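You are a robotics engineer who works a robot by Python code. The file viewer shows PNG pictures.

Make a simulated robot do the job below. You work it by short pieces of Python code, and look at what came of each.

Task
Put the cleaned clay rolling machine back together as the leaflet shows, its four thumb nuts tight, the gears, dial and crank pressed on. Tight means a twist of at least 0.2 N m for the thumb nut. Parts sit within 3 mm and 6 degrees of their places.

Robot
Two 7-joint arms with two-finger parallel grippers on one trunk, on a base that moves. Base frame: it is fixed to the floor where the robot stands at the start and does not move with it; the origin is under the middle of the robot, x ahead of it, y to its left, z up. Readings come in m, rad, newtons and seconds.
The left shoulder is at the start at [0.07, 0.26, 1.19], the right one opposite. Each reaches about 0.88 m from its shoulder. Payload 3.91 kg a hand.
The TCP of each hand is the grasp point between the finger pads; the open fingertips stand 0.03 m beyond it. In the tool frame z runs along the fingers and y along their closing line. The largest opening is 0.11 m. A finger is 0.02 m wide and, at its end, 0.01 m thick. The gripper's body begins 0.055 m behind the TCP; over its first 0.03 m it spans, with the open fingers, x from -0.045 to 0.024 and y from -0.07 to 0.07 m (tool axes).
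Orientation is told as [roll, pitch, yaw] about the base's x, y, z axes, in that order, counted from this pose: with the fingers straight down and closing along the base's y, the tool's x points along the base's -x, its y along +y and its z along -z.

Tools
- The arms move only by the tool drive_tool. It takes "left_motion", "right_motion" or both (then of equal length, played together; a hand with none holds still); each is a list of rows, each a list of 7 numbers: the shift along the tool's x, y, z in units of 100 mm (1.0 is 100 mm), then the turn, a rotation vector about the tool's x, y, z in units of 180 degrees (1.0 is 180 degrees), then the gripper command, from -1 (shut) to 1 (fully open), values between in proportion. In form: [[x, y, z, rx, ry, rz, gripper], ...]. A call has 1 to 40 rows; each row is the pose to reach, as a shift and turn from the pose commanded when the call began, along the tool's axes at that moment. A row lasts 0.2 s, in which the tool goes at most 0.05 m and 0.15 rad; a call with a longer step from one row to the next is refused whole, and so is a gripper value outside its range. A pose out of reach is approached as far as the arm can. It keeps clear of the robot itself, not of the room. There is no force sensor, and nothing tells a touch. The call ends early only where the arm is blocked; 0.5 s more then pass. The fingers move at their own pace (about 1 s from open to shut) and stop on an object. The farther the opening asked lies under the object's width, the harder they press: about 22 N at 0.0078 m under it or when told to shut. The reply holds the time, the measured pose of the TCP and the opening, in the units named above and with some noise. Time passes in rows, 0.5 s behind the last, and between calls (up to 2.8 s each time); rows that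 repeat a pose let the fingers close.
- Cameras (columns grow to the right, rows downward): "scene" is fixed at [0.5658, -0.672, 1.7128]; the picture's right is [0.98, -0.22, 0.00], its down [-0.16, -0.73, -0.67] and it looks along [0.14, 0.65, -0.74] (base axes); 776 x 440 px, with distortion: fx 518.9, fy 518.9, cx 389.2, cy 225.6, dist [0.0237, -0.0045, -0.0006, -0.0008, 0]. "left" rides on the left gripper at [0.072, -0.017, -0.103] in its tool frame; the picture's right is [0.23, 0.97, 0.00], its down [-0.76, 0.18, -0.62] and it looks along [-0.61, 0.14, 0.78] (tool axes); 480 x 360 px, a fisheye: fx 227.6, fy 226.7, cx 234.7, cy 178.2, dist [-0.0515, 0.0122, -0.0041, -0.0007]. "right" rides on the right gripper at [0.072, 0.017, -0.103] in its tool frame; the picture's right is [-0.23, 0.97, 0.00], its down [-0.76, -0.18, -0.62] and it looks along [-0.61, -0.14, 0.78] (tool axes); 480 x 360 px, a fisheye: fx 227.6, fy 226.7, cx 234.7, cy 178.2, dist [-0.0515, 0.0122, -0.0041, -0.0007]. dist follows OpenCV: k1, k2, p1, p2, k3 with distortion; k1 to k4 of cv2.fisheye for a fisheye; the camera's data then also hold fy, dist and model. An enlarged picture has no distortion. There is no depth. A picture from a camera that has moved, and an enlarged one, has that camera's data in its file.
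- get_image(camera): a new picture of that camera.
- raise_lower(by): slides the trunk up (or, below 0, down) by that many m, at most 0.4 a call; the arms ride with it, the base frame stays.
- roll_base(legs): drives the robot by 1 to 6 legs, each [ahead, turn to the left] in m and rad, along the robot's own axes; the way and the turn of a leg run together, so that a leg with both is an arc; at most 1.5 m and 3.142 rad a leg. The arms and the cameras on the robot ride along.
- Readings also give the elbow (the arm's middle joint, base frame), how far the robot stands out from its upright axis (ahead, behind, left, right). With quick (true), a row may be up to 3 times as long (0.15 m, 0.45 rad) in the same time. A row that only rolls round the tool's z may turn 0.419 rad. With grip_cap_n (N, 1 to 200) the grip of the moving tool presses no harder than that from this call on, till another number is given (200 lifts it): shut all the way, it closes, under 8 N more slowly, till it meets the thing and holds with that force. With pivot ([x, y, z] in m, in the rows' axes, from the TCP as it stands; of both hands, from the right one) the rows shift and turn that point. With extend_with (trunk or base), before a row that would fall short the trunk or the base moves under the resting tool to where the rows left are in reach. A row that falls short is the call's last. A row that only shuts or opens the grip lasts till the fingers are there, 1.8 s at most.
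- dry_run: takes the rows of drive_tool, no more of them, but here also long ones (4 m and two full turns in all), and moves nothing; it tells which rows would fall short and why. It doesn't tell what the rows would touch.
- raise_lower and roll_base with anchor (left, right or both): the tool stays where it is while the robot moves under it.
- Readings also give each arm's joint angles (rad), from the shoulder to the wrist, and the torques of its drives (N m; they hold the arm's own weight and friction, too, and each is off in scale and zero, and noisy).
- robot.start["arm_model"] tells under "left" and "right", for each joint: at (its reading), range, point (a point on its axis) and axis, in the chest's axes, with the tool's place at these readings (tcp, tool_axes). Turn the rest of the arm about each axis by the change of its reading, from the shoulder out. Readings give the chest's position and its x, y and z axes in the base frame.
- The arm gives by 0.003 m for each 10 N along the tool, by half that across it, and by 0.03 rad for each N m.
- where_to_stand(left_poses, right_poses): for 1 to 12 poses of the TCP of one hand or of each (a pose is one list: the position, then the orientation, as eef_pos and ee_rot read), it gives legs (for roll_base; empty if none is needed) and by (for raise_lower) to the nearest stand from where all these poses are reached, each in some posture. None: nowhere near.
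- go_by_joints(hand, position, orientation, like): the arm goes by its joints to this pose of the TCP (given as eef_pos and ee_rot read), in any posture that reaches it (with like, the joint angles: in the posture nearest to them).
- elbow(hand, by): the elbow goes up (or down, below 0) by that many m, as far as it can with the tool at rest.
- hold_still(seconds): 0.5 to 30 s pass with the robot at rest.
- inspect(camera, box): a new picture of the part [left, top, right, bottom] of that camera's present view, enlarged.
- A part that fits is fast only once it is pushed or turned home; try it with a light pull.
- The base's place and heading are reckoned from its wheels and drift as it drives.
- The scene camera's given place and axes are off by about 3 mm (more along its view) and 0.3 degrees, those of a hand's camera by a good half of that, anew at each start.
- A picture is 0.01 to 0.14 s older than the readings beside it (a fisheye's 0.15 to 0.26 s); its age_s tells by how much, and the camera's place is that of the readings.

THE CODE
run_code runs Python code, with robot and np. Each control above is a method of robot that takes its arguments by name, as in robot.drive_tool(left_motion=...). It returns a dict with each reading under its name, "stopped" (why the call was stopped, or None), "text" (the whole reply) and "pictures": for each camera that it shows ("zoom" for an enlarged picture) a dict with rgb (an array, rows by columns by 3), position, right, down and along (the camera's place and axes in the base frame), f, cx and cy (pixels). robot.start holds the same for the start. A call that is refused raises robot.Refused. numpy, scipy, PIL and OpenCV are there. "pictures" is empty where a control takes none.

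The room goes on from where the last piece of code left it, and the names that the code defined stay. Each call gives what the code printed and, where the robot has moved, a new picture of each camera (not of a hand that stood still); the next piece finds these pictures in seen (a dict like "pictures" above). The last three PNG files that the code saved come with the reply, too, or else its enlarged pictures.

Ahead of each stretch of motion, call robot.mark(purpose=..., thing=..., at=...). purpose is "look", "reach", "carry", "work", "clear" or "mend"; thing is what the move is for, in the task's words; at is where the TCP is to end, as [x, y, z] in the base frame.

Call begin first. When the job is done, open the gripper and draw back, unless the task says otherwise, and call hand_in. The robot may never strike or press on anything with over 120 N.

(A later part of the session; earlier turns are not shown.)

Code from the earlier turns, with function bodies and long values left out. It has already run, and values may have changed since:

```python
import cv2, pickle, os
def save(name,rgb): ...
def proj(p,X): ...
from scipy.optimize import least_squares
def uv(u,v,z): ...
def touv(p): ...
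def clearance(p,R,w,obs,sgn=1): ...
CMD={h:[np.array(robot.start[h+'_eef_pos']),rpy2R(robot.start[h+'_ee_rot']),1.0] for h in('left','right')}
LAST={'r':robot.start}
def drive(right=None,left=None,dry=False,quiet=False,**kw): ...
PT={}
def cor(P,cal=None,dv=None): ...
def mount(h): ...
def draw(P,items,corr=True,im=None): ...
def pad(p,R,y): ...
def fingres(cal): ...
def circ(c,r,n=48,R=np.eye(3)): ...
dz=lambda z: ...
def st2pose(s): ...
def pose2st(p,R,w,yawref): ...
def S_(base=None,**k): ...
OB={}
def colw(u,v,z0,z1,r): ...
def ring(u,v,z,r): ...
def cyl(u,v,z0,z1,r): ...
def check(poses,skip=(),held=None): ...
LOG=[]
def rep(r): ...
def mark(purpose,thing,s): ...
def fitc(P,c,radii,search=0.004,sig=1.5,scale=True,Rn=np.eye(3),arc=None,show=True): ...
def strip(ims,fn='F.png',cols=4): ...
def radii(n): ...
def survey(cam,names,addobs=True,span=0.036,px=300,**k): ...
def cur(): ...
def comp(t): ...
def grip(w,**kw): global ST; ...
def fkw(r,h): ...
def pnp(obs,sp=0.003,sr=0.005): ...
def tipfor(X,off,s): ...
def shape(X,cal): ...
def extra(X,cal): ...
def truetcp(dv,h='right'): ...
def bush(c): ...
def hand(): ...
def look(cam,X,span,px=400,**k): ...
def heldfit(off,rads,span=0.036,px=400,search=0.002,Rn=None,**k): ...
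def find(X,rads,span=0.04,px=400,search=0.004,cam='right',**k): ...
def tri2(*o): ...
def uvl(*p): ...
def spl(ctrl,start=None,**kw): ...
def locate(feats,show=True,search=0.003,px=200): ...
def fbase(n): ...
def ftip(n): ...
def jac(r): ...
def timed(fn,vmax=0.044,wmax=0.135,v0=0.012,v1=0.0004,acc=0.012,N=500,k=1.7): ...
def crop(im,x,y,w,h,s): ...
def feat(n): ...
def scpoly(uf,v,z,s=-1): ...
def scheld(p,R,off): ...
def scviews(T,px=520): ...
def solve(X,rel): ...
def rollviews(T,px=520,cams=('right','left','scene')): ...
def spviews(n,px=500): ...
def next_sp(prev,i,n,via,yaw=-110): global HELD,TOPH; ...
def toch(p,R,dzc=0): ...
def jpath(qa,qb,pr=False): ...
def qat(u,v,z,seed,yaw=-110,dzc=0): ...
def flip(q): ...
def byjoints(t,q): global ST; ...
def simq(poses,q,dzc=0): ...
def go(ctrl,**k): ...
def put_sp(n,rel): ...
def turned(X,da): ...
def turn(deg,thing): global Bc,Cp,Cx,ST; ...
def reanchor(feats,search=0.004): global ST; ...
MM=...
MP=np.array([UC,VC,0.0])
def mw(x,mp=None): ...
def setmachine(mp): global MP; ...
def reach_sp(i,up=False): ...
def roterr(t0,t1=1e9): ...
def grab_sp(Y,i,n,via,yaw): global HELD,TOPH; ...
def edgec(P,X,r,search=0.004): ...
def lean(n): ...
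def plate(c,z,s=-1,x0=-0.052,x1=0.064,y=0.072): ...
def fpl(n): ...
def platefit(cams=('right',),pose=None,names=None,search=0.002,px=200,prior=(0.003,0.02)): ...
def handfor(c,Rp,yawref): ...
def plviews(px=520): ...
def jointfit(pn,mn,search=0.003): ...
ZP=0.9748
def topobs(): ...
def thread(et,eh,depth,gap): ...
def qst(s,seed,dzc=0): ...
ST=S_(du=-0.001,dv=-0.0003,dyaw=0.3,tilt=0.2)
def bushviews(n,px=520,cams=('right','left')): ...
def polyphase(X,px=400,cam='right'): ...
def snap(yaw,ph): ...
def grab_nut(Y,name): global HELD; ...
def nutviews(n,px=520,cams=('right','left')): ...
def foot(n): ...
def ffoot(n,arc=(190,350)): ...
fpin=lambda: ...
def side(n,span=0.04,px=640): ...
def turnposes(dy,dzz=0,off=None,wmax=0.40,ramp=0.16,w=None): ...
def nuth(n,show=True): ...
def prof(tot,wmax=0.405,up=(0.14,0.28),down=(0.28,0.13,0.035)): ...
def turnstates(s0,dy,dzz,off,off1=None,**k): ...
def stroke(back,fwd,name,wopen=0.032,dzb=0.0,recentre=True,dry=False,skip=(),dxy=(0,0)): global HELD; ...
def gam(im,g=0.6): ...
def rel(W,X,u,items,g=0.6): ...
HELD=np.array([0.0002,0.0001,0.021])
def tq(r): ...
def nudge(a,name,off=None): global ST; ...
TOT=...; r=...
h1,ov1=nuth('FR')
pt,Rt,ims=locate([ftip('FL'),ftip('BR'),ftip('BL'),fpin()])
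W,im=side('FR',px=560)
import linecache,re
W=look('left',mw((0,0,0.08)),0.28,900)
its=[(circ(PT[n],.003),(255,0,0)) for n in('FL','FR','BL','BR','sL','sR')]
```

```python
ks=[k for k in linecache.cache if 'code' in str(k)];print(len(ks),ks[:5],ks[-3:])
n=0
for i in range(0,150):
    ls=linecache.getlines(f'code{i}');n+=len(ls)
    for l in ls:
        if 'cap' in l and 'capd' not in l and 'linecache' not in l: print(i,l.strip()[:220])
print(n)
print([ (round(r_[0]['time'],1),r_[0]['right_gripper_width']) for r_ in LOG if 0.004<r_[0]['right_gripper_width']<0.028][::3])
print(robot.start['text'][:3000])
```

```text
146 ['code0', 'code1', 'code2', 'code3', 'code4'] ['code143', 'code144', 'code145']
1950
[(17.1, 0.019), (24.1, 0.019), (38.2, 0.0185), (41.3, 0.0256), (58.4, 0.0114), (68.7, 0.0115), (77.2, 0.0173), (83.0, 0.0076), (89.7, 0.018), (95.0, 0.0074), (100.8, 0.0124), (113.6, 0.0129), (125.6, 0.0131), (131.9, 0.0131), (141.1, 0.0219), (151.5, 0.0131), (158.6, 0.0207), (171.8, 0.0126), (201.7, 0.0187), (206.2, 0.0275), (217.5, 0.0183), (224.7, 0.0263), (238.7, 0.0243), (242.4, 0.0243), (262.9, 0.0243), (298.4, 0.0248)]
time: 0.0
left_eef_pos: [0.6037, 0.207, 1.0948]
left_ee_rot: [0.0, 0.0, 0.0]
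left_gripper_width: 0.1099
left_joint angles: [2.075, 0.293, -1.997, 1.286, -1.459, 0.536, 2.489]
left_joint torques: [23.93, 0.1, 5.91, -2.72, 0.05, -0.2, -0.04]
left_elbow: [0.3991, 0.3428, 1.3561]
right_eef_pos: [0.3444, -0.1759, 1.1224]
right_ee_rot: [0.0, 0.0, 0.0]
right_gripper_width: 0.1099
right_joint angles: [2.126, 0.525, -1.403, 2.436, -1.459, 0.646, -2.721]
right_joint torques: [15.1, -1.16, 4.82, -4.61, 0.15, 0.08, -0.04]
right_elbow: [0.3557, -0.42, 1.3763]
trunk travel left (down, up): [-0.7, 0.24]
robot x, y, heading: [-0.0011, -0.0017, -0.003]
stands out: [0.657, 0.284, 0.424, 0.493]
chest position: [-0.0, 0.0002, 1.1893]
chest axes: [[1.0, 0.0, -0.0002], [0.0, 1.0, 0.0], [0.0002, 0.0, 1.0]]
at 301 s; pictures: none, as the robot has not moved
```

```python
for k in range(2):
    r=robot.hold_still(seconds=0.5);LAST['r']=r;print(r['time'],r['right_joint torques'],r['right_gripper_width'],r['right_joint angles'][6])
t7=np.array([(r_[0]['right_joint torques'][6],r_[0]['right_joint angles'][6],r_[0]['time']) for r_ in LOG if r_[0]['time']<272])
d=np.sign(np.diff(t7[:,1]))*(abs(np.diff(t7[:,1]))>0.05)
print('free J7 torque',t7[:,0].mean(),t7[:,0].std(),len(t7),'after +',t7[1:,0][d>0].mean(),'after -',t7[1:,0][d<0].mean(),'still',t7[1:,0][d==0].mean())
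h1,ov1=nuth('FR');save('F.png',ov1)
```

```text
301.4 [19.99, 2.25, 6.45, -3.31, 0.27, -0.53, 0.06] 0.0246 1.66
301.9 [19.94, 2.29, 6.69, -2.85, 0.29, -0.57, 0.07] 0.0246 1.66
free J7 torque -0.05213592233009709 0.03182630302053841 103 after + -0.04695652173913044 after - -0.05954545454545457 still -0.05228070175438596
nut top over tip mm -2.59 side mm -0.11 scale 0.99
at 302 s; pictures: scene, F.png
```

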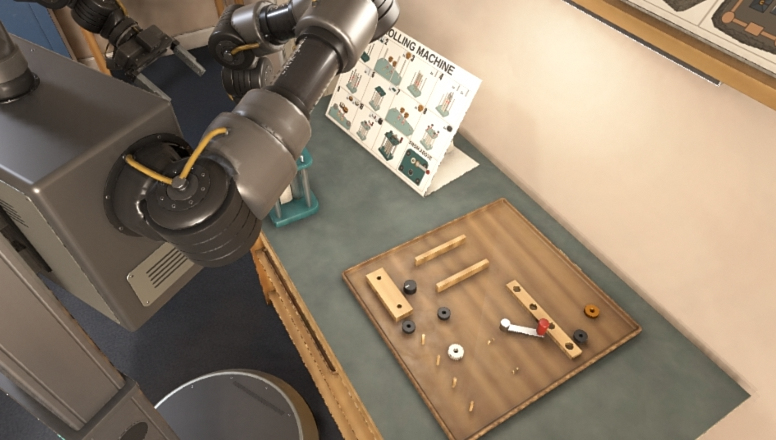

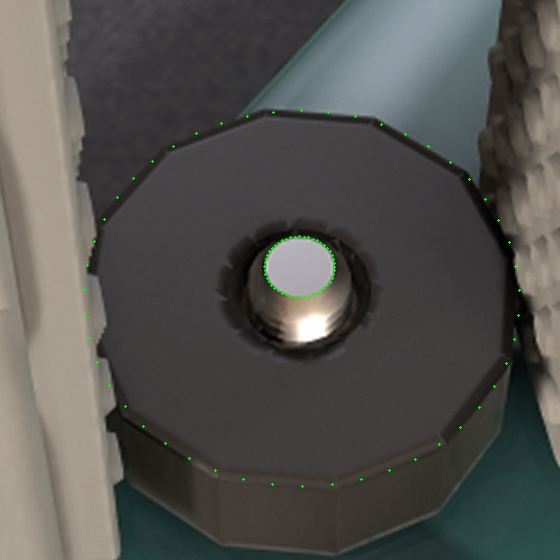

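```python
def tq(r): return r['right_joint torques'][6]+0.047
def machfit(names=('FL','BL','BR','sL','sR','FR'),anchor=None,search=0.004):
    obs=[];ims=[]
    for n in names:
        rr=[0.002,(0.003,-0.001)] if n[0]!='s' else [0.0023,(0.004,-0.0017)]
        P=look('left',PT[n],0.018,200);u,k,ov=fitc(P,PT[n],rr,search=search,scale=False,sig=1.5);obs.append((n,P,u));ims.append(ov)
    def f(x):
        o=[(proj(cor(P),mw(MM[n],x[:3])+x[3:6])-u)/11.1/0.15 for n,P,u in obs]
        o=np.r_[np.concatenate(o),x[3:6]/0.0012]
        if anchor: o=np.r_[o,(touv(mw(MM[anchor[0]],x[:3]))[:2]-anchor[1])/0.0005]
        return o
    s=least_squares(f,np.r_[MP,0,0,0],x_scale=[.001,.001,.01,.001,.001,.001],loss='soft_l1')
    print('mp',s.x[:2],np.degrees(s.x[2]),'cam',np.round(s.x[3:]*1000,1),'res',np.round(s.fun,1));strip(ims,'G.png',6);return s.x[:3]
mp=machfit(anchor=('FR',np.array([0.531,0.0155])))
setmachine(mp)
def nutob(n): a=touv(PT[n]);OB['n'+n]=cyl(a[0],a[1],ZP,ZP+0.013,0.0128)
nutob('FR')
y=touv(PT['nut2']);hv=S_(u=y[0],v=y[1],z=y[2]+0.020,yaw=-90,w=0.038)
s0=S_(w=0.034)
ctrl=[S_(s0,dz=0.03,w=0.038),S_(s0,z=1.04,dv=-0.05,dyaw=10,w=0.038),S_(hv,u=0.68,v=-0.25,z=1.03,yaw=-135),S_(hv,z=0.92,yaw=-92),hv]
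ps=[st2pose(s0)]+spl(ctrl,start=s0);print(len(ps));check(ps[1:],skip=('FR','sFR','nFR'));print(simq(ps,r['right_joint angles'])[:,1].max());drive(right=ps,dry=True)
```

```text
mp [0.5702 0.068 ] -2.4764760804110577 cam [-2.8  1.   0. ] res [-0.3 -0.2  0.7  0.3  0.2 -0.3  0.3 -0.2 -1.1  3.1 -0.  -0.8 -2.3  0.8  0.  -0.3  0.4]
machine [0.5702 0.068 ] -2.4764760804110577
24
clear {'top': (10.8, 'tip'), 'dpin': (29.2, 'tip'), 'nut2': (20.9, 'tip')}
1.2286122028248496
dry 24 every row is in reach
at 302 s; pictures: scene, G.png
```

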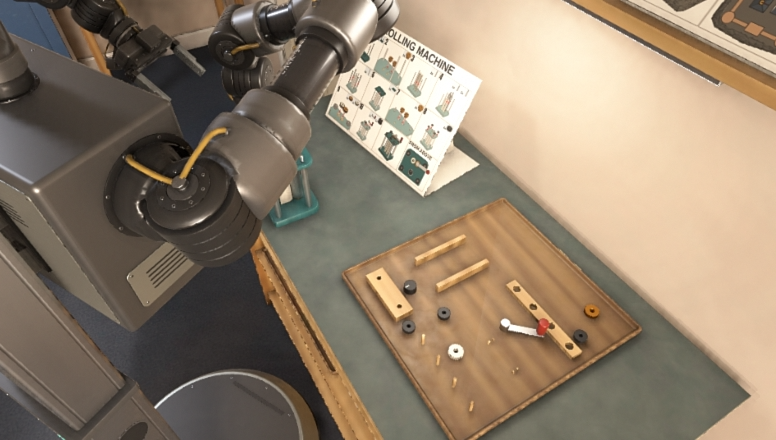

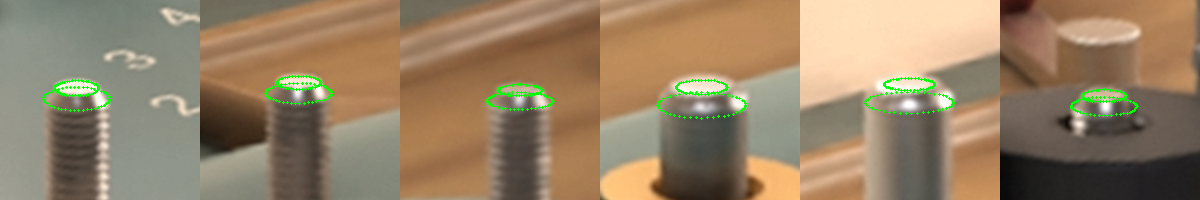

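```python
mark('clear','first thumb nut',s0);grip(0.034)
mark('reach','second thumb nut',hv);r=go(ctrl)
Y,ov=find(PT['nut2'],[0.0125,0.0037]);save('F.png',ov);print(polyphase(Y))
```

```text
t 303.6 tip [0.5308 0.0157 0.9785] ang [-223.04    0.08   -0.44] w 0.0336 | err [ 0.  -1.  -1.5] [-0.04  0.08 -0.44] | read-cam [-0.  -0.3 -1.3] chest 1.2775
   q [1.848, -0.002, -1.929, 2.014, -1.133, 0.11, 1.662] tq [18.92, 1.78, 5.93, -1.68, 0.18, -0.01, -0.02] elb [ 0.673 -0.151  1.368]
t 308.5 tip [ 0.7069 -0.3892  0.8597] ang [-90.17  -0.35   0.31] w 0.0375 | err [ 0.5 -1.1 -0.1] [-0.17 -0.35  0.31] | read-cam [-0.4 -0.7 -0.6] chest 1.2705
   q [1.651, 1.239, -2.162, 2.072, -1.105, -0.215, -1.869] tq [12.4, -1.53, 5.71, 0.35, 0.23, 0.02, -0.03] elb [ 0.657 -0.587  1.263]
found [ 0.7063 -0.3861  0.8399] shift [-0.1  2.   0. ] scale 1.009
(np.float64(13.0), 0.0119)
at 309 s; pictures: scene, right, F.png
```

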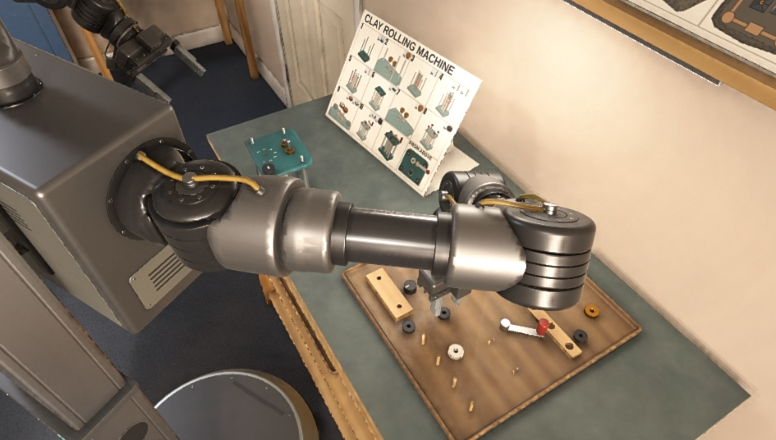

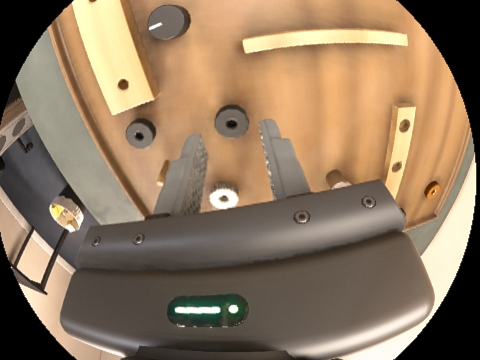

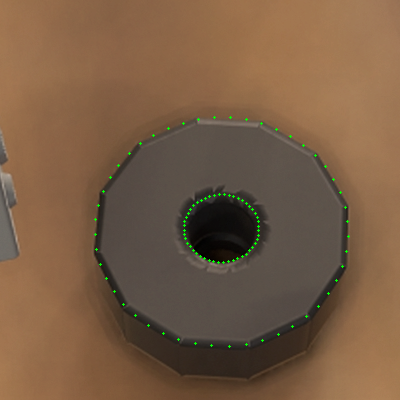

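```python
Yn2=Y.copy()
Y1,o1=find(PT['nut1'],[0.0125,0.0037]);PT['nut1']=Y1;print(polyphase(Y1))
Wg=look('right',uv(0.688,-0.482,0.836),0.06,500);Wd=look('right',PT['dial'],0.05,500)
VIEWS={'gearW':[Wg],'dial':[Wd]}
ov=grab_nut(Yn2,'nut2')
strip([o1,Wg['rgb'],Wd['rgb'],ov]) if False else strip([cv2.resize(i,(400,400)) for i in(o1,Wg['rgb'],Wd['rgb'],ov)])
```

```text
found [ 0.6314 -0.3763  0.8399] shift [0.6 2.  0. ] scale 1.01
(np.float64(11.0), 0.0125)
t 309.9 tip [ 0.7074 -0.3857  0.8323] ang [-77.14  -0.06   0.03] w 0.0375 | err [1.1 0.4 0.4] [-0.14 -0.06  0.03] | read-cam [-0.1 -1.2 -0.8] chest 1.2659
   q [1.566, 1.22, -2.142, 2.033, -1.047, -0.246, -2.124] tq [12.52, 0.49, 5.47, 0.4, 0.19, 0.09, -0.03] elb [ 0.66  -0.58   1.247]
t 310.5 tip [ 0.7072 -0.386   0.8318] ang [-77.15  -0.05   0.04] w 0.0243 | err [ 0.9  0.1 -0.1] [-0.15 -0.05  0.04] | read-cam [-0.1 -1.2 -0.8] chest 1.266
   q [1.564, 1.22, -2.143, 2.032, -1.045, -0.246, -2.124] tq [12.61, -0.41, 5.83, 0.45, 0.08, 0.11, -0.04] elb [ 0.66  -0.58   1.247]
held [-0.3   0.18 22.  ] was [-0. -0. 22.] scale 1.001
at 310 s; pictures: scene, right, F.png
```

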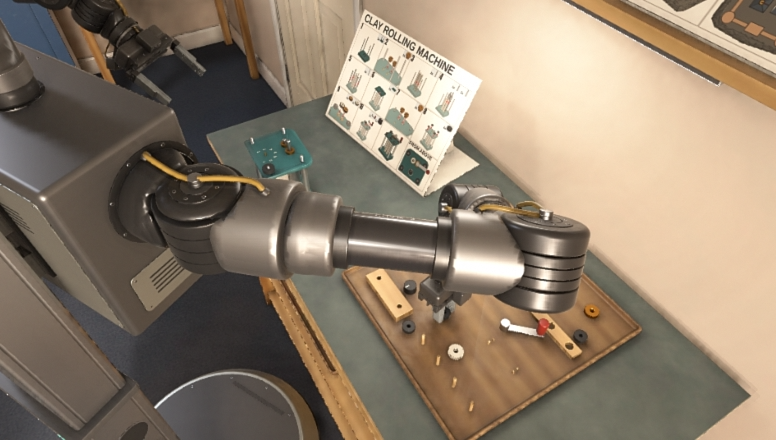

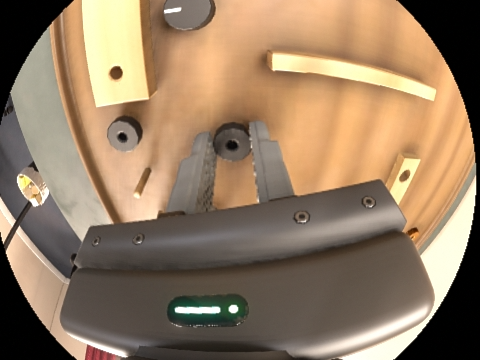

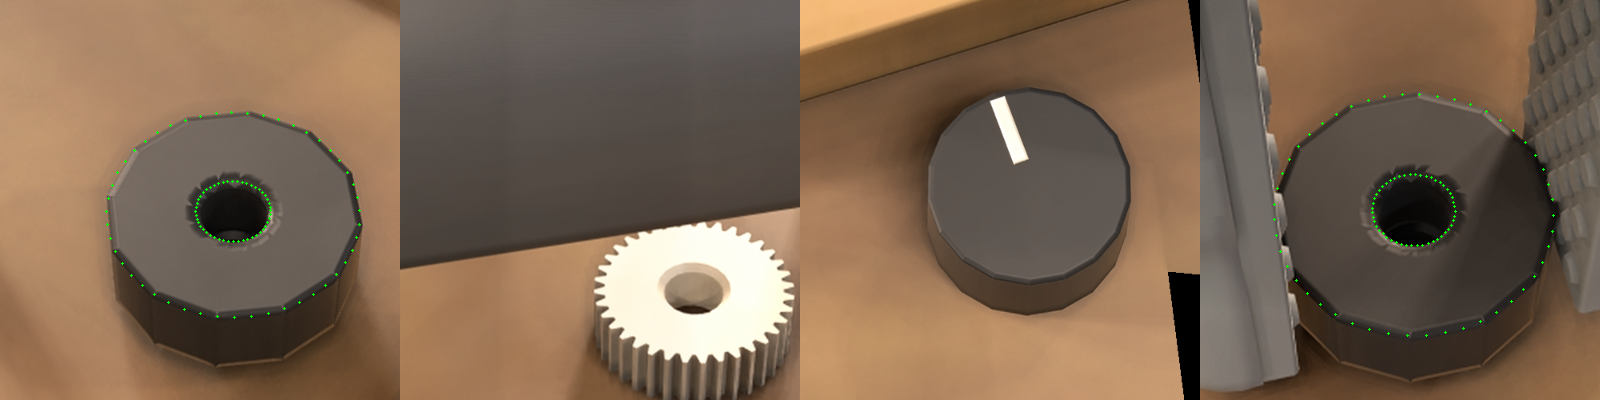

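```python
HN=0.013
for n in('uL','uR'):
    a=touv(PT['bL' if n=='uL' else 'bR']);OB[n]=cyl(a[0],a[1],ZP,0.9804,0.010)
topobs()
def plan_nut(n,yaw,via):
    hv=tipfor(PT[n]+dz(HN+0.005),HELD,S_(yaw=yaw))
    y0=ST[3]
    ctrl=[S_(z=via[0],yaw=y0+(yaw-y0)*0.05),S_(u=via[1],v=via[2],z=1.055,yaw=y0+(yaw-y0)*0.55),S_(hv,dv=-0.02,z=1.06,yaw=yaw-4),hv]
    ps=spl(ctrl);print(len(ps));check(ps,held=(HELD,HELD+[0,0,0.003],0.013,0.025))
    q=simq(ps,LAST['r']['right_joint angles']);print('J2max',q[:,1].max(),'end',np.round(q[-1],2));drive(right=ps,dry=True)
    return hv,ctrl,ps
def sweep(n,w=0.032,z=0.9798):
    a=touv(PT[n]);out={}
    for y in range(0,360,10):
        p,R,_=st2pose(S_(u=a[0],v=a[1],z=z,yaw=y,tilt=0,roll=0))
        for k,o in OB.items():
            if k in(n,'s'+n,'top','n'+n): continue
            c=clearance(p,R,w,o)
            if c[0]<0.04 and(k not in out or c[0]<out[k][0]): out[k]=c
    print(n,{k:(round(c[0]*1000,1),c[1]) for k,c in out.items()})
for n in('BL','FL','BR'): sweep(n)
hv,ctrl,ps=plan_nut('BL',45,(0.94,0.68,-0.17))
```

```text
BL {'scL': (np.float64(24.8), 'tip'), 'rL': (np.float64(9.8), 'tip'), 'rR': (np.float64(30.9), 'fing'), 'uR': (np.float64(31.2), 'tip'), 'uL': (np.float64(3.9), 'tip'), 'FL': (np.float64(39.7), 'fing')}
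FL {'scL': (np.float64(21.5), 'tip'), 'dpin': (np.float64(25.4), 'tip'), 'uL': (np.float64(36.2), 'tip'), 'rL': (np.float64(37.4), 'tip'), 'BL': (np.float64(39.7), 'fing')}
BR {'scR': (np.float64(24.9), 'tip'), 'rL': (np.float64(32.9), 'tip'), 'rR': (np.float64(4.5), 'fing'), 'uR': (np.float64(4.3), 'tip'), 'uL': (np.float64(31.2), 'tip'), 'nFR': (np.float64(31.7), 'fing'), 'FR': (np.float64(39.7), 'fing')}
21
clear {'top': (17.5, 'held'), 'rL': (27.6, 'tip'), 'uL': (26.2, 'tip'), 'BL': (1.3, 'held'), 'sBL': (26.6, 'held')}
J2max 1.2359501363544503 end [ 2.17 -0.36 -2.56  1.56 -0.35  0.56 -2.99  0.01]
dry 21 right hand would fall short: row 20, 21 (row 20: the arm would meet the robot's body; short by 0.009 m and 0.017 rad; another posture of the arm reaches the last pose; with extend_with the robot looks for a place from which the rows are in reach)
at 310 s; pictures: scene
```

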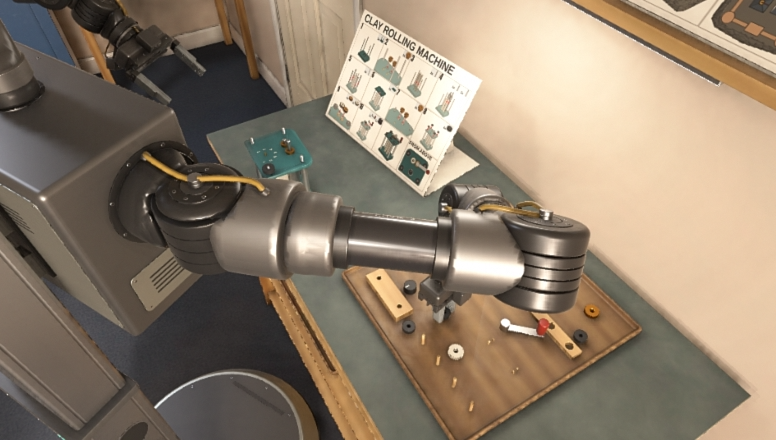

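```python
for yw in(38,30):
    hv,ctrl,ps=plan_nut('BL',yw,(0.94,0.68,-0.17))
    ex=[st2pose(S_(hv,dz=-0.018))]+[st2pose(S_(hv,dz=-0.019,dyaw=-a)) for a in(80,160,240,330,240,160,80,0)]
    drive(right=ps+ex,dry=True)
```

```text
20
clear {'top': (17.5, 'held'), 'uL': (24.7, 'tip'), 'rL': (25.5, 'tip'), 'BL': (1.3, 'held'), 'sBL': (26.6, 'held')}
J2max 1.2361245596768438 end [ 2.11 -0.3  -2.45  1.53 -0.53  0.55 -2.99  0.  ]
dry 20 every row is in reach
dry 29 every row is in reach
20
clear {'top': (17.5, 'held'), 'rL': (23.1, 'tip'), 'uL': (23.0, 'tip'), 'BL': (1.3, 'held'), 'sBL': (26.6, 'held')}
J2max 1.2358172525186326 end [ 2.01 -0.22 -2.26  1.49 -0.81  0.48 -2.99  0.  ]
dry 20 every row is in reach
dry 29 every row is in reach
at 310 s; pictures: scene
```

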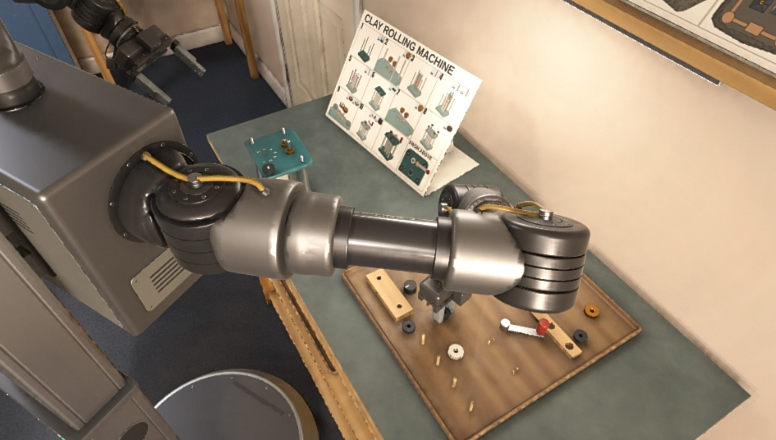

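```python
for n in('BL','FL','BR','FR'):
    hv=tipfor(PT[n]+dz(HN+0.005),HELD,S_(yaw=0))
    ctrl=[S_(z=0.94),S_(u=0.68,v=-0.17,z=1.055,yaw=-35),S_(hv,dv=-0.02,z=1.06),hv]
    q=simq(spl(ctrl),LAST['r']['right_joint angles'])[-1];print(n,np.round(q,2),'yaw for J7=-2.9:',np.degrees(q[6]+2.9))
```

```text
BL [ 1.82 -0.13 -1.93  1.41 -1.22  0.31 -2.67  0.  ] yaw for J7=-2.9: 13.447600473135807
FL [ 1.83 -0.2  -1.87  1.56 -1.21  0.26 -2.45  0.  ] yaw for J7=-2.9: 26.032999627943028
BR [ 1.83  0.14 -1.87  1.88 -1.24  0.16 -2.49  0.  ] yaw for J7=-2.9: 23.524194120791645
FR [ 1.83  0.03 -1.82  2.03 -1.24  0.13 -2.23  0.  ] yaw for J7=-2.9: 38.41381179878756
at 310 s; pictures: none, as the robot has not moved
```

```python
hv,ctrl,ps=plan_nut('BL',12,(0.94,0.68,-0.17))
mark('carry','second thumb nut',hv);r=go(ctrl,poses=ps)
def nutviews(n,px=600,cams=('right','left')):
    p,R=hand();X=p+R@HELD;T=PT[n]
    it=[circ(X,.0125),circ(X,.0037),circ(X-dz(HN),.0067),(circ(T,.002),(255,0,0)),(circ(T-dz(.001),.003),(255,0,0)),(circ(foot(n),.0039),(255,0,0))]
    Ws=[look(c_,T+dz(0.002),0.05,px) for c_ in cams]
    strip([draw(W,it) for W in Ws])
    for W in Ws: print('boss',np.round(proj(cor(W),X-dz(HN)),1),'tip',np.round(proj(cor(W),T),1),'foot',np.round(proj(cor(W),foot(n)),1))
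    return Ws
Ws=nutviews('BL')
```

```text
19
clear {'top': (17.5, 'held'), 'rL': (19.7, 'tip'), 'uL': (21.3, 'tip'), 'BL': (1.3, 'held'), 'sBL': (26.6, 'held')}
J2max 1.235973126017915 end [ 1.83 -0.13 -1.95  1.41 -1.2   0.32 -2.87  0.  ]
dry 19 every row is in reach
t 314.5 tip [0.6097 0.1206 0.9992] ang [11.89  0.05  0.19] w 0.0243 | err [ 0.5  0.4 -1.1] [-0.11  0.05  0.19] | read-cam [ 1.8 -0.5  0. ] chest 1.2663
   q [1.897, -0.148, -2.016, 1.435, -1.122, 0.384, -2.827] tq [21.53, 2.9, 5.51, -3.72, 0.21, 0.16, -0.09] elb [ 0.629 -0.108  1.372]
boss [318.  295.9] tip [317.9 323.7] foot [317.5 401.1]
boss [297.1 248.8] tip [297.1 305.7] foot [297.4 479.1]
at 315 s; pictures: scene, right, F.png
```

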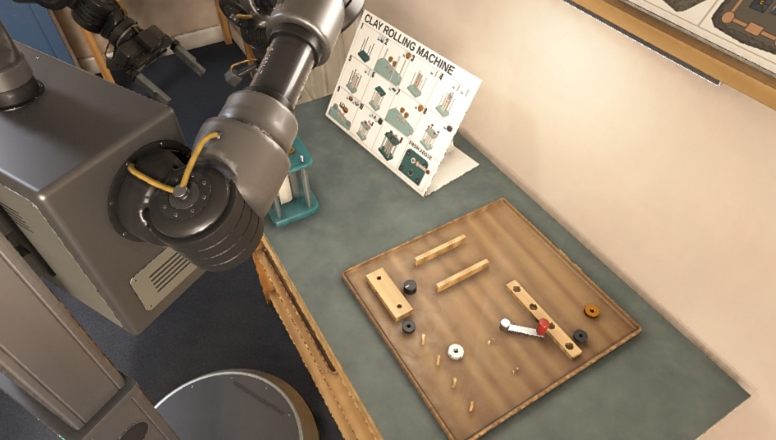

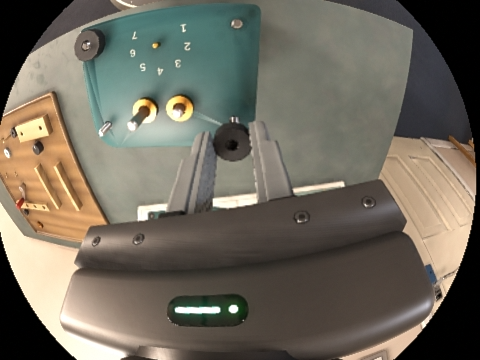

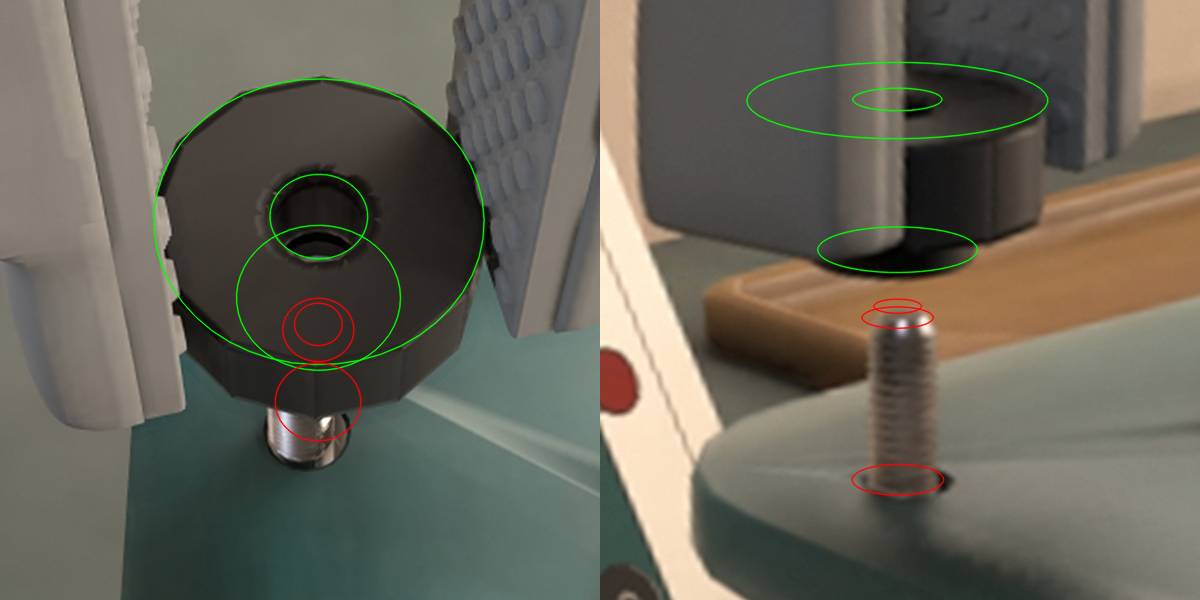

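```python
X=solve(PT['BL'],[(Ws[0],(13,-29)),(Ws[1],(-9,2))]);print('nut-rod by two views',np.round(touv(X-PT['BL'])*1000,2))
fsh=lambda n:(PT[n],[0.0025,(0.004,-0.0015)],None,0.016)
pt,Rt,ims=locate([ftip('FL'),ftip('FR'),fpin(),ffoot('BL'),ftip('BR'),fsh('sL')],search=0.0045)
print('nut-rod by PnP',np.round(touv(pt+Rt@HELD-PT['BL'])*1000,2));strip(ims,'G.png',6)
```

```text
d [ 2.94 -1.32 -1.  ] res [ 0.15  0.24 -0.24 -0.13]
nut-rod by two views [ 2.94 -1.32 -1.  ]
true-cmd at tip [ 2.72 -1.12 -0.54] rot [-8.8 -1.5 -3. ] res [2.5 0.9 3.9 4.4 3.3 1.7]
nut-rod by PnP [ 2.71 -1.05 17.47]
at 315 s; pictures: G.png
```

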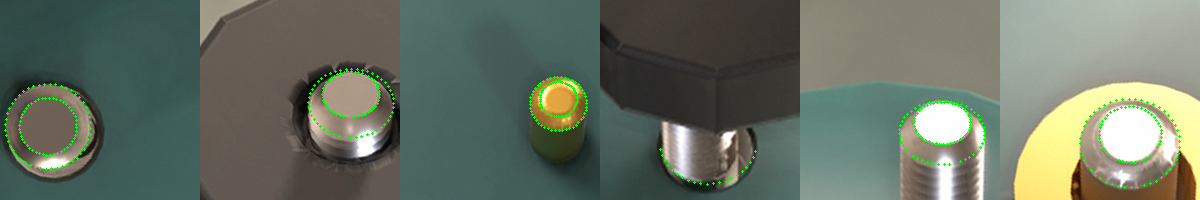

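```python
def seat_nut(e,top,name):
    a=S_(d=[-e[0],-e[1],-0.001]);b=S_(a,z=ST[2]-(top-0.0017)-0.0018)
    mark('carry',name,b);return go([a,S_(a,dz=-0.001),S_(a,dz=-0.004),b],v0=0.002,acc=0.0012,vmax=0.006)
def first_stroke(name,a=330):
    ss=turnstates(ST,-a,-0.0002,HELD);mark('work',name,ss[-1]);return go([ss[-1]],poses=[st2pose(s) for s in ss])
r=seat_nut((0.0028,-0.0012),0.0173,'second thumb nut')
h0,ov0=nuth('BL');ims=[ov0]
if 1.2<h0<2.3:
    r=first_stroke('second thumb nut');h1,ov1=nuth('BL');ims.append(ov1)
W,im=side('BL',px=560);strip(ims+[im])
```

```text
t 316.1 tip [0.607  0.1222 0.9843] ang [11.73 -0.13  0.1 ] w 0.0243 | err [0.6 0.8 1.4] [-0.27 -0.13  0.1 ] | read-cam [ 1.3 -1.1 -0.3] chest 1.2664
   q [1.869, -0.159, -2.028, 1.429, -1.11, 0.36, -2.819] tq [18.63, 2.63, 4.66, -2.16, -0.07, 0.33, -0.03] elb [ 0.631 -0.106  1.361]
nut top over tip mm 1.4 side mm 0.01 scale 1.003
t 320.0 tip [0.6068 0.1224 0.9823] ang [-317.9     0.22    0.24] w 0.0243 | err [ 0.3  1.1 -0.4] [0.1  0.22 0.24] | read-cam [ 0.6 -1.9 -0.4] chest 1.266
   q [1.761, -0.129, -1.845, 1.374, -1.318, 0.243, 2.836] tq [19.23, 1.82, 5.44, -1.96, -0.24, 0.31, -0.04] elb [ 0.644 -0.102  1.327]
nut top over tip mm 0.48 side mm 0.07 scale 1.009
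at 320 s; pictures: scene, right, F.png
```

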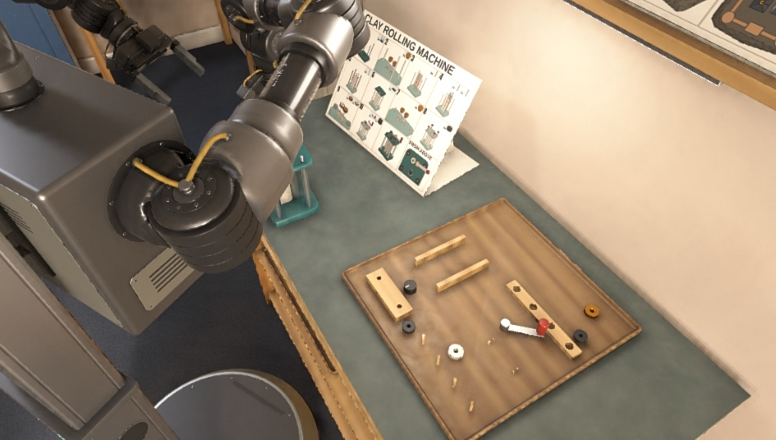

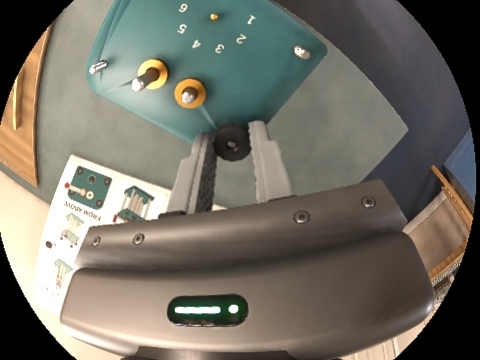

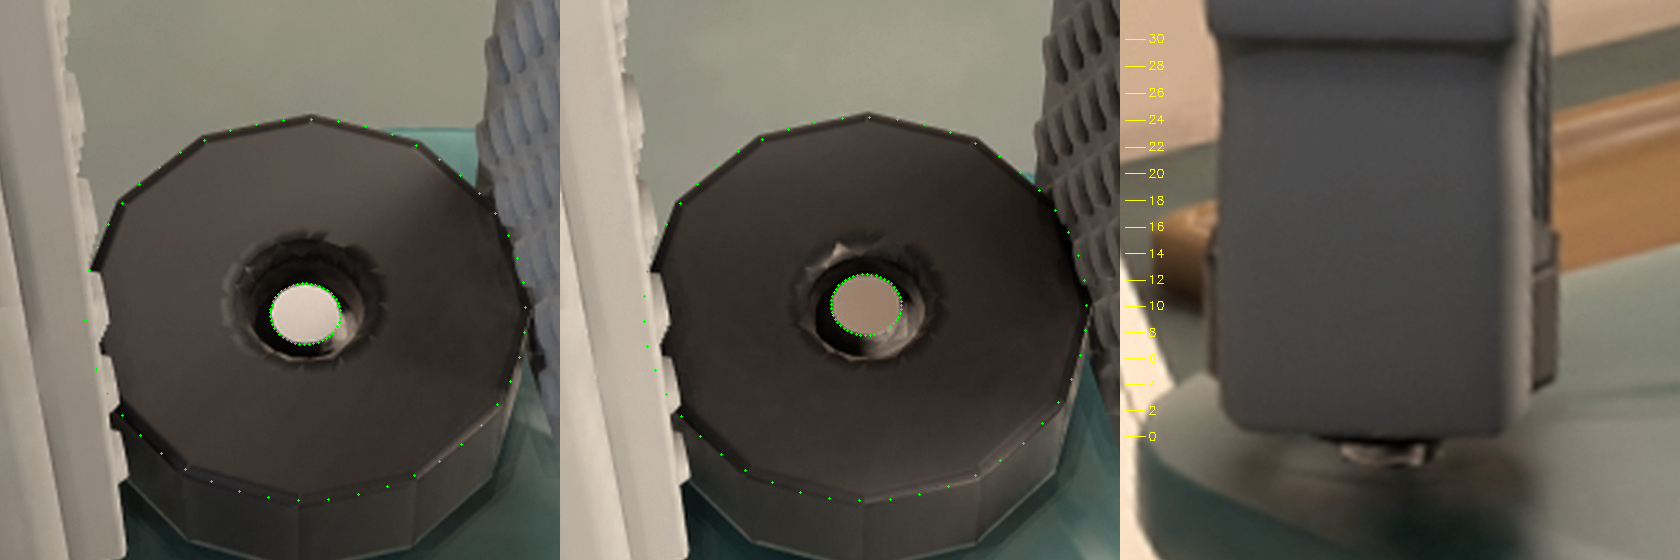

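```python
def rundown(n,name,k,dzb=0.0004):
    global HELD
    ims=[]
    for i in range(k):
        r=stroke(330,330,name,dzb=dzb);HELD=np.array([0,0.0002,0.021])
        o,_=heldfit(HELD,[0.0125],search=0.0025);h,ov=nuth(n);ims.append(ov);print('twist',round(tq(r),3))
        assert abs(o[0])<0.0022
    strip(ims);return r,h
r,h=rundown('BL','second thumb nut',3)
```

```text
t 329.0 tip [0.6072 0.1216 0.9806] ang [-318.2     0.12    0.1 ] w 0.0243 | err [ 0.4  0.1 -1.6] [-0.2   0.12  0.1 ] | read-cam [ 2.   0.2 -0.8] chest 1.2638
   q [1.778, -0.129, -1.874, 1.388, -1.281, 0.264, 2.859] tq [22.33, 2.55, 6.71, -2.23, -0.24, 0.26, -0.02] elb [ 0.644 -0.106  1.329]
held [-0.57  0.04 21.  ] was [ 0.   0.2 21. ] scale 0.999
nut top over tip mm -0.26 side mm -0.03 scale 1.004
twist 0.027
t 338.2 tip [0.6077 0.1219 0.9795] ang [-318.29    0.19    0.16] w 0.0243 | err [ 0.9  0.5 -2.2] [-0.29  0.19  0.16] | read-cam [ 1.2 -0.6 -0.1] chest 1.2645
   q [1.77, -0.133, -1.869, 1.379, -1.29, 0.258, 2.854] tq [21.3, 1.15, 7.28, -2.75, 0.66, 0.18, -0.04] elb [ 0.643 -0.11   1.327]
held [-0.51  0.14 21.  ] was [ 0.   0.2 21. ] scale 1.002
nut top over tip mm -1.19 side mm -0.0 scale 1.0
twist 0.007
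t 347.1 tip [0.6073 0.1218 0.98  ] ang [-318.08    0.23    0.05] w 0.0243 | err [ 0.5  0.3 -1.1] [-0.08  0.23  0.05] | read-cam [ 0.9 -0.8 -0.9] chest 1.2632
   q [1.763, -0.127, -1.854, 1.381, -1.306, 0.246, 2.848] tq [22.84, 1.78, 7.87, -3.02, 0.69, 0.01, 0.0] elb [ 0.646 -0.11   1.326]
held [-0.47  0.19 21.  ] was [ 0.   0.2 21. ] scale 1.003
nut top over tip mm -2.13 side mm -0.0 scale 0.998
twist 0.047
at 347 s; pictures: scene, right, F.png
```

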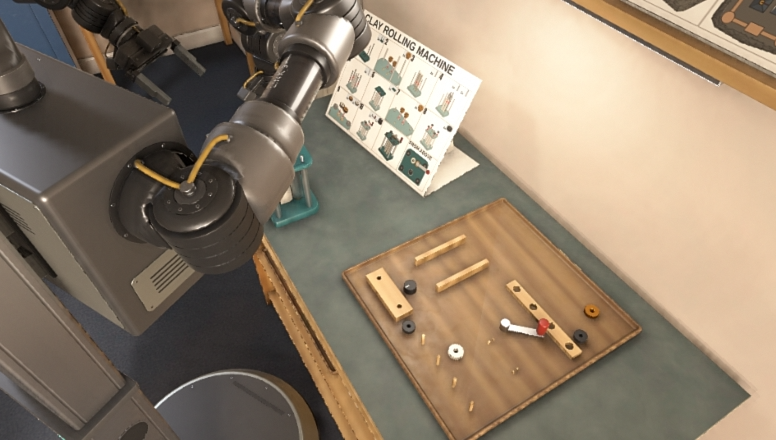

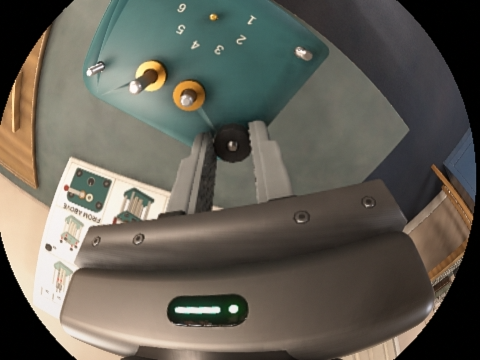

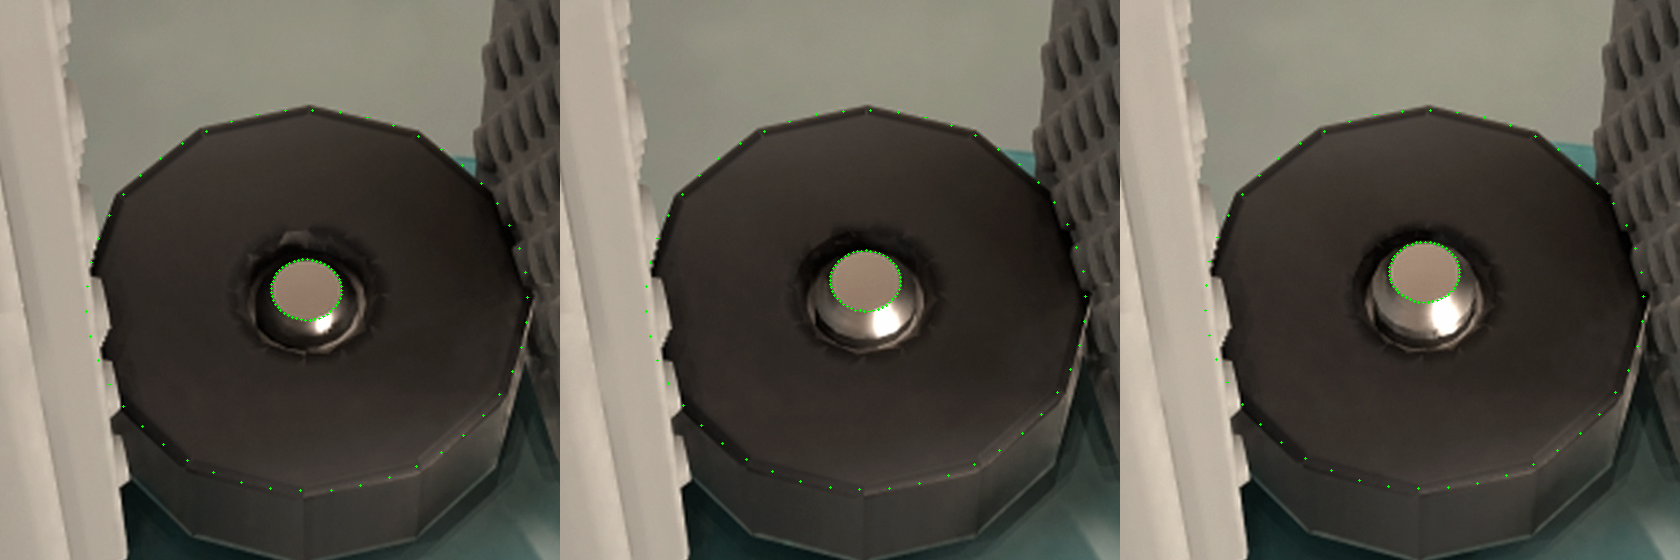

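```python
def lag():
    """how far the nut's flats trail the fingers (deg)"""
    p,R=hand();o,_=heldfit(HELD,[0.0125],search=0.0025);ph,_=polyphase(p+R@o);return (ph-ST[3]+10)%30-10
def tighten(back,fwd,name,dzb=0.0003):
    global HELD
    s0=S_(w=0.032);A=turnstates(s0,back,dzb,HELD);s1=S_(A[-1],w=0)
    B=turnstates(s1,-fwd,-0.0004,HELD,down=(0.3,0.22));ss=[s0]+A+[s1]+B
    mark('work',name,ss[-1]);r=go([ss[-1]],poses=[st2pose(s) for s in ss]);print('twist',round(tq(r),3),'lag',lag());return r
print('lag',lag())
r=tighten(300,210,'second thumb nut')
h,ov=nuth('BL');ims=[ov]
for k in range(2):
    if r['right_gripper_width']>0.02455: break
    r=nudge(20,'second thumb nut');print('lag',lag());h,ov=nuth('BL');ims.append(ov)
strip(ims)
```

```text
held [-0.47  0.19 21.  ] was [ 0.   0.2 21. ] scale 1.003
lag -0.9999999999998295
t 354.6 tip [0.6059 0.1219 0.9801] ang [-228.      0.14    0.06] w 0.0252 | err [-0.9  0.2 -0.9] [-0.    0.14  0.06] | read-cam [ 2.1  1.3 -1.3] chest 1.2685
   q [1.778, -0.136, -1.901, 1.391, -1.255, 0.265, 1.297] tq [21.76, 2.59, 6.23, -2.24, -0.4, 0.39, 0.12] elb [ 0.643 -0.107  1.332]
held [ 1.73 -0.05 21.  ] was [ 0.   0.2 21. ] scale 1.007
twist 0.167 lag 8.000000000000114
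nut top over tip mm -2.48 side mm -0.09 scale 1.01
at 355 s; pictures: scene, right, F.png
```

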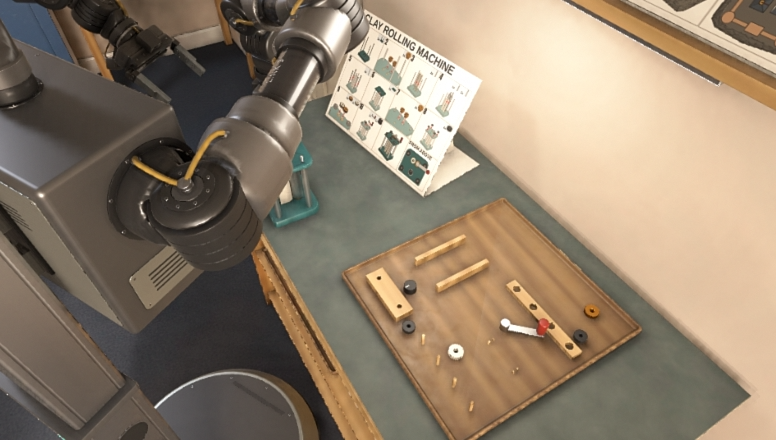

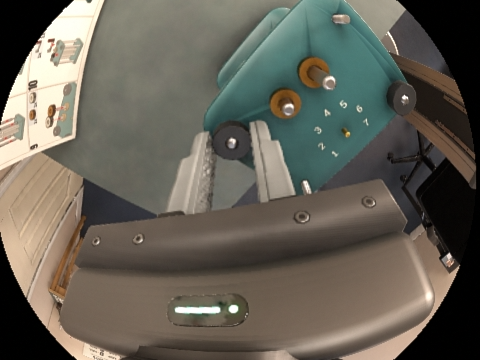

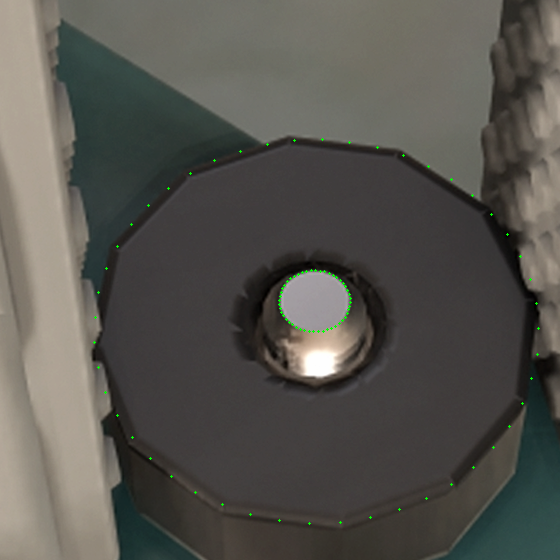

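```python
def snug(l,a,name,dxy=(0,0),rate=7.0):
    s0=S_(w=0.031);s1=S_(s0,dyaw=l,d=[dxy[0],dxy[1],0]);s2=S_(s1,w=0);n=int(np.ceil(a/rate))
    ss=[s0,S_(s1,dyaw=-0.15*l),s1,s2]+[S_(s2,dyaw=-a*k/n) for k in range(1,n+1)]
    mark('work',name,ss[-1]);r=go([ss[-1]],poses=[st2pose(s) for s in ss]);l2=lag();print('twist',round(tq(r),3),'lag',l2,'advance',a-l2);return r,l2
p,R=hand();d_=touv(R@np.array([0.001,0,0]))
r,l=snug(8,20,'second thumb nut',dxy=d_[:2])
h,ov=nuth('BL');strip([ov])
```

```text
t 357.5 tip [0.6077 0.1208 0.9784] ang [-240.07    0.21    0.03] w 0.0244 | err [ 0.2 -0.2 -2.6] [-0.07  0.21  0.03] | read-cam [ 1.4 -0.8  0.4] chest 1.2659
   q [1.806, -0.136, -1.932, 1.403, -1.22, 0.293, 1.52] tq [20.61, 2.07, 6.13, -2.28, 0.04, 0.47, -0.03] elb [ 0.636 -0.106  1.341]
held [ 0.14  0.42 21.  ] was [ 0.   0.2 21. ] scale 1.006
twist 0.017 lag -6.999999999999886 advance 26.999999999999886
nut top over tip mm -2.53 side mm -0.05 scale 1.001
at 357 s; pictures: scene, right, F.png
```

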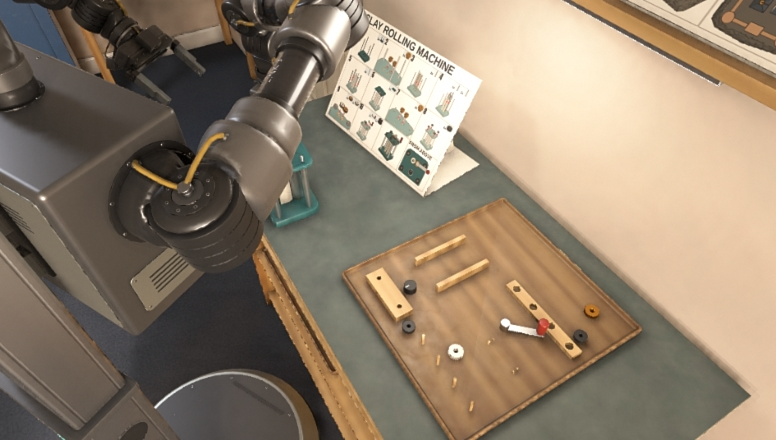

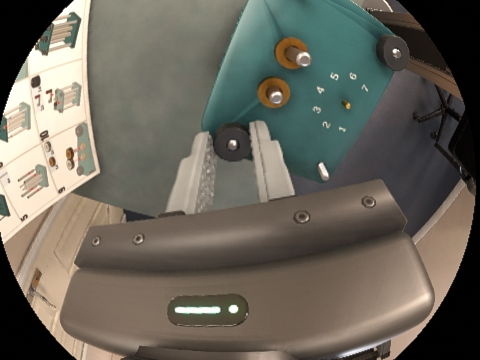

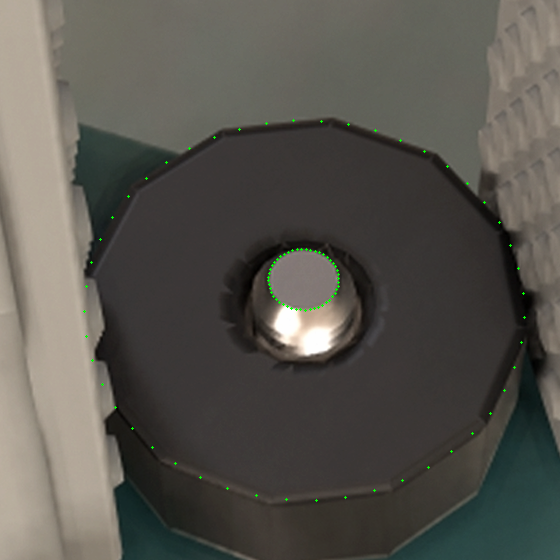

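```python
nutob('BL')
def to_tray(X,yaw,thing,prev,w=0.038,zh=0.020,via=(0.66,-0.22),tilt=0,run=True,skip=(),wrel=0.032,zv=1.04):
    y=touv(X);hv=S_(u=y[0],v=y[1],z=y[2]+zh,yaw=yaw,w=w,tilt=tilt);s0=S_(w=wrel);y0=ST[3]
    ctrl=[S_(s0,dz=0.045),S_(s0,z=1.065,dv=-0.06,yaw=y0+(yaw-y0)*0.12,w=w),S_(hv,u=via[0],v=via[1],z=zv,yaw=y0+(yaw-y0)*0.65,tilt=tilt/2),S_(hv,z=0.93,yaw=y0+(yaw-y0)*0.98),hv]
    ps=spl(ctrl,start=s0);print(len(ps));sv=list(CMD['right']);CMD['right']=list(st2pose(s0));check(ps,skip=skip);CMD['right']=sv
    print('J2max',simq(ps,LAST['r']['right_joint angles'])[:,1].max());d=drive(right=[st2pose(s0)]+ps,dry=True)
    if run:
        assert 'every row' in d['text']
        mark('clear',prev,s0);grip(wrel);mark('reach',thing,hv);return go(ctrl)
to_tray(PT['nut1'],-79,'third thumb nut','second thumb nut',run=False,via=(0.65,-0.2))
```

```text
26
clear {'BL': (11.4, 'tip'), 'scL': (29.2, 'tip'), 'rL': (14.8, 'tip'), 'sBL': (21.9, 'tip'), 'top': (12.1, 'tip'), 'uL': (10.9, 'tip'), 'nBL': (1.8, 'tip'), 'rack': (17.9, 'tip'), 'nut1': (19.7, 'tip')}
J2max 1.2218631186195612
dry 27 every row is in reach
at 357 s; pictures: scene
```

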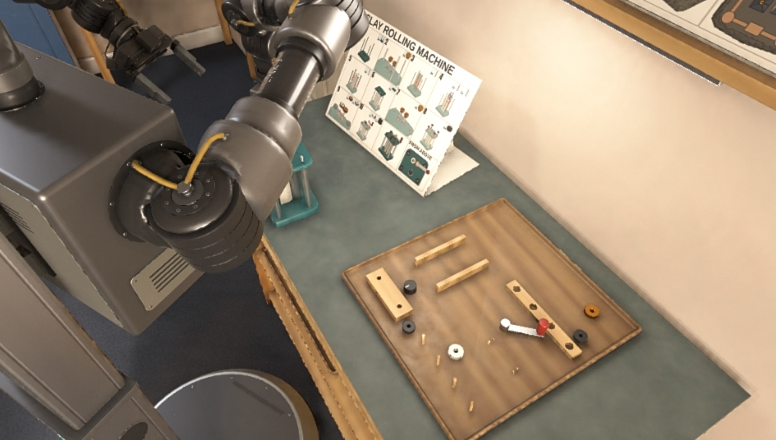

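```python
r=to_tray(PT['nut1'],-79,'third thumb nut','second thumb nut',via=(0.65,-0.2))
Y,ov=find(PT['nut1'],[0.0125,0.0037]);print(polyphase(Y))
Wg=look('right',uv(0.675,-0.475,0.836),0.05,400);VIEWS['gearW'].append(Wg)
y=touv(Y);check(spl([S_(u=y[0],v=y[1],z=y[2]-0.008)]))
strip([ov,Wg['rgb']])
```

```text
26
clear {'BL': (11.4, 'tip'), 'scL': (29.2, 'tip'), 'rL': (14.8, 'tip'), 'sBL': (21.9, 'tip'), 'top': (12.1, 'tip'), 'uL': (10.9, 'tip'), 'nBL': (1.8, 'tip'), 'rack': (17.9, 'tip'), 'nut1': (19.7, 'tip')}
J2max 1.2218631186195612
dry 27 every row is in reach
t 358.2 tip [0.6082 0.1198 0.9786] ang [-240.13    0.17    0.04] w 0.0315 | err [ 0.7 -1.2 -2.5] [-0.13  0.17  0.04] | read-cam [-0.5  0.2  0.7] chest 1.2658
   q [1.805, -0.136, -1.93, 1.407, -1.222, 0.291, 1.524] tq [22.15, 2.93, 6.1, -2.96, 0.16, 0.08, -0.11] elb [ 0.642 -0.109  1.344]
t 363.9 tip [ 0.6315 -0.3765  0.859 ] ang [-79.14  -0.08   0.09] w 0.0373 | err [ 0.1 -0.2 -0.8] [-0.14 -0.08  0.09] | read-cam [0.  1.3 0.4] chest 1.2652
   q [1.635, 1.234, -2.206, 2.344, -1.124, -0.374, -1.82] tq [11.09, -0.39, 4.75, 1.29, 0.05, 0.15, -0.1] elb [ 0.655 -0.587  1.255]
found [ 0.6306 -0.3777  0.8399] shift [-0.8 -1.4  0. ] scale 0.982
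(np.float64(11.0), 0.0123)
clear {'nut1': (5.4, 'tip'), 'rack': (6.1, 'tip')}
at 364 s; pictures: scene, right, F.png
```

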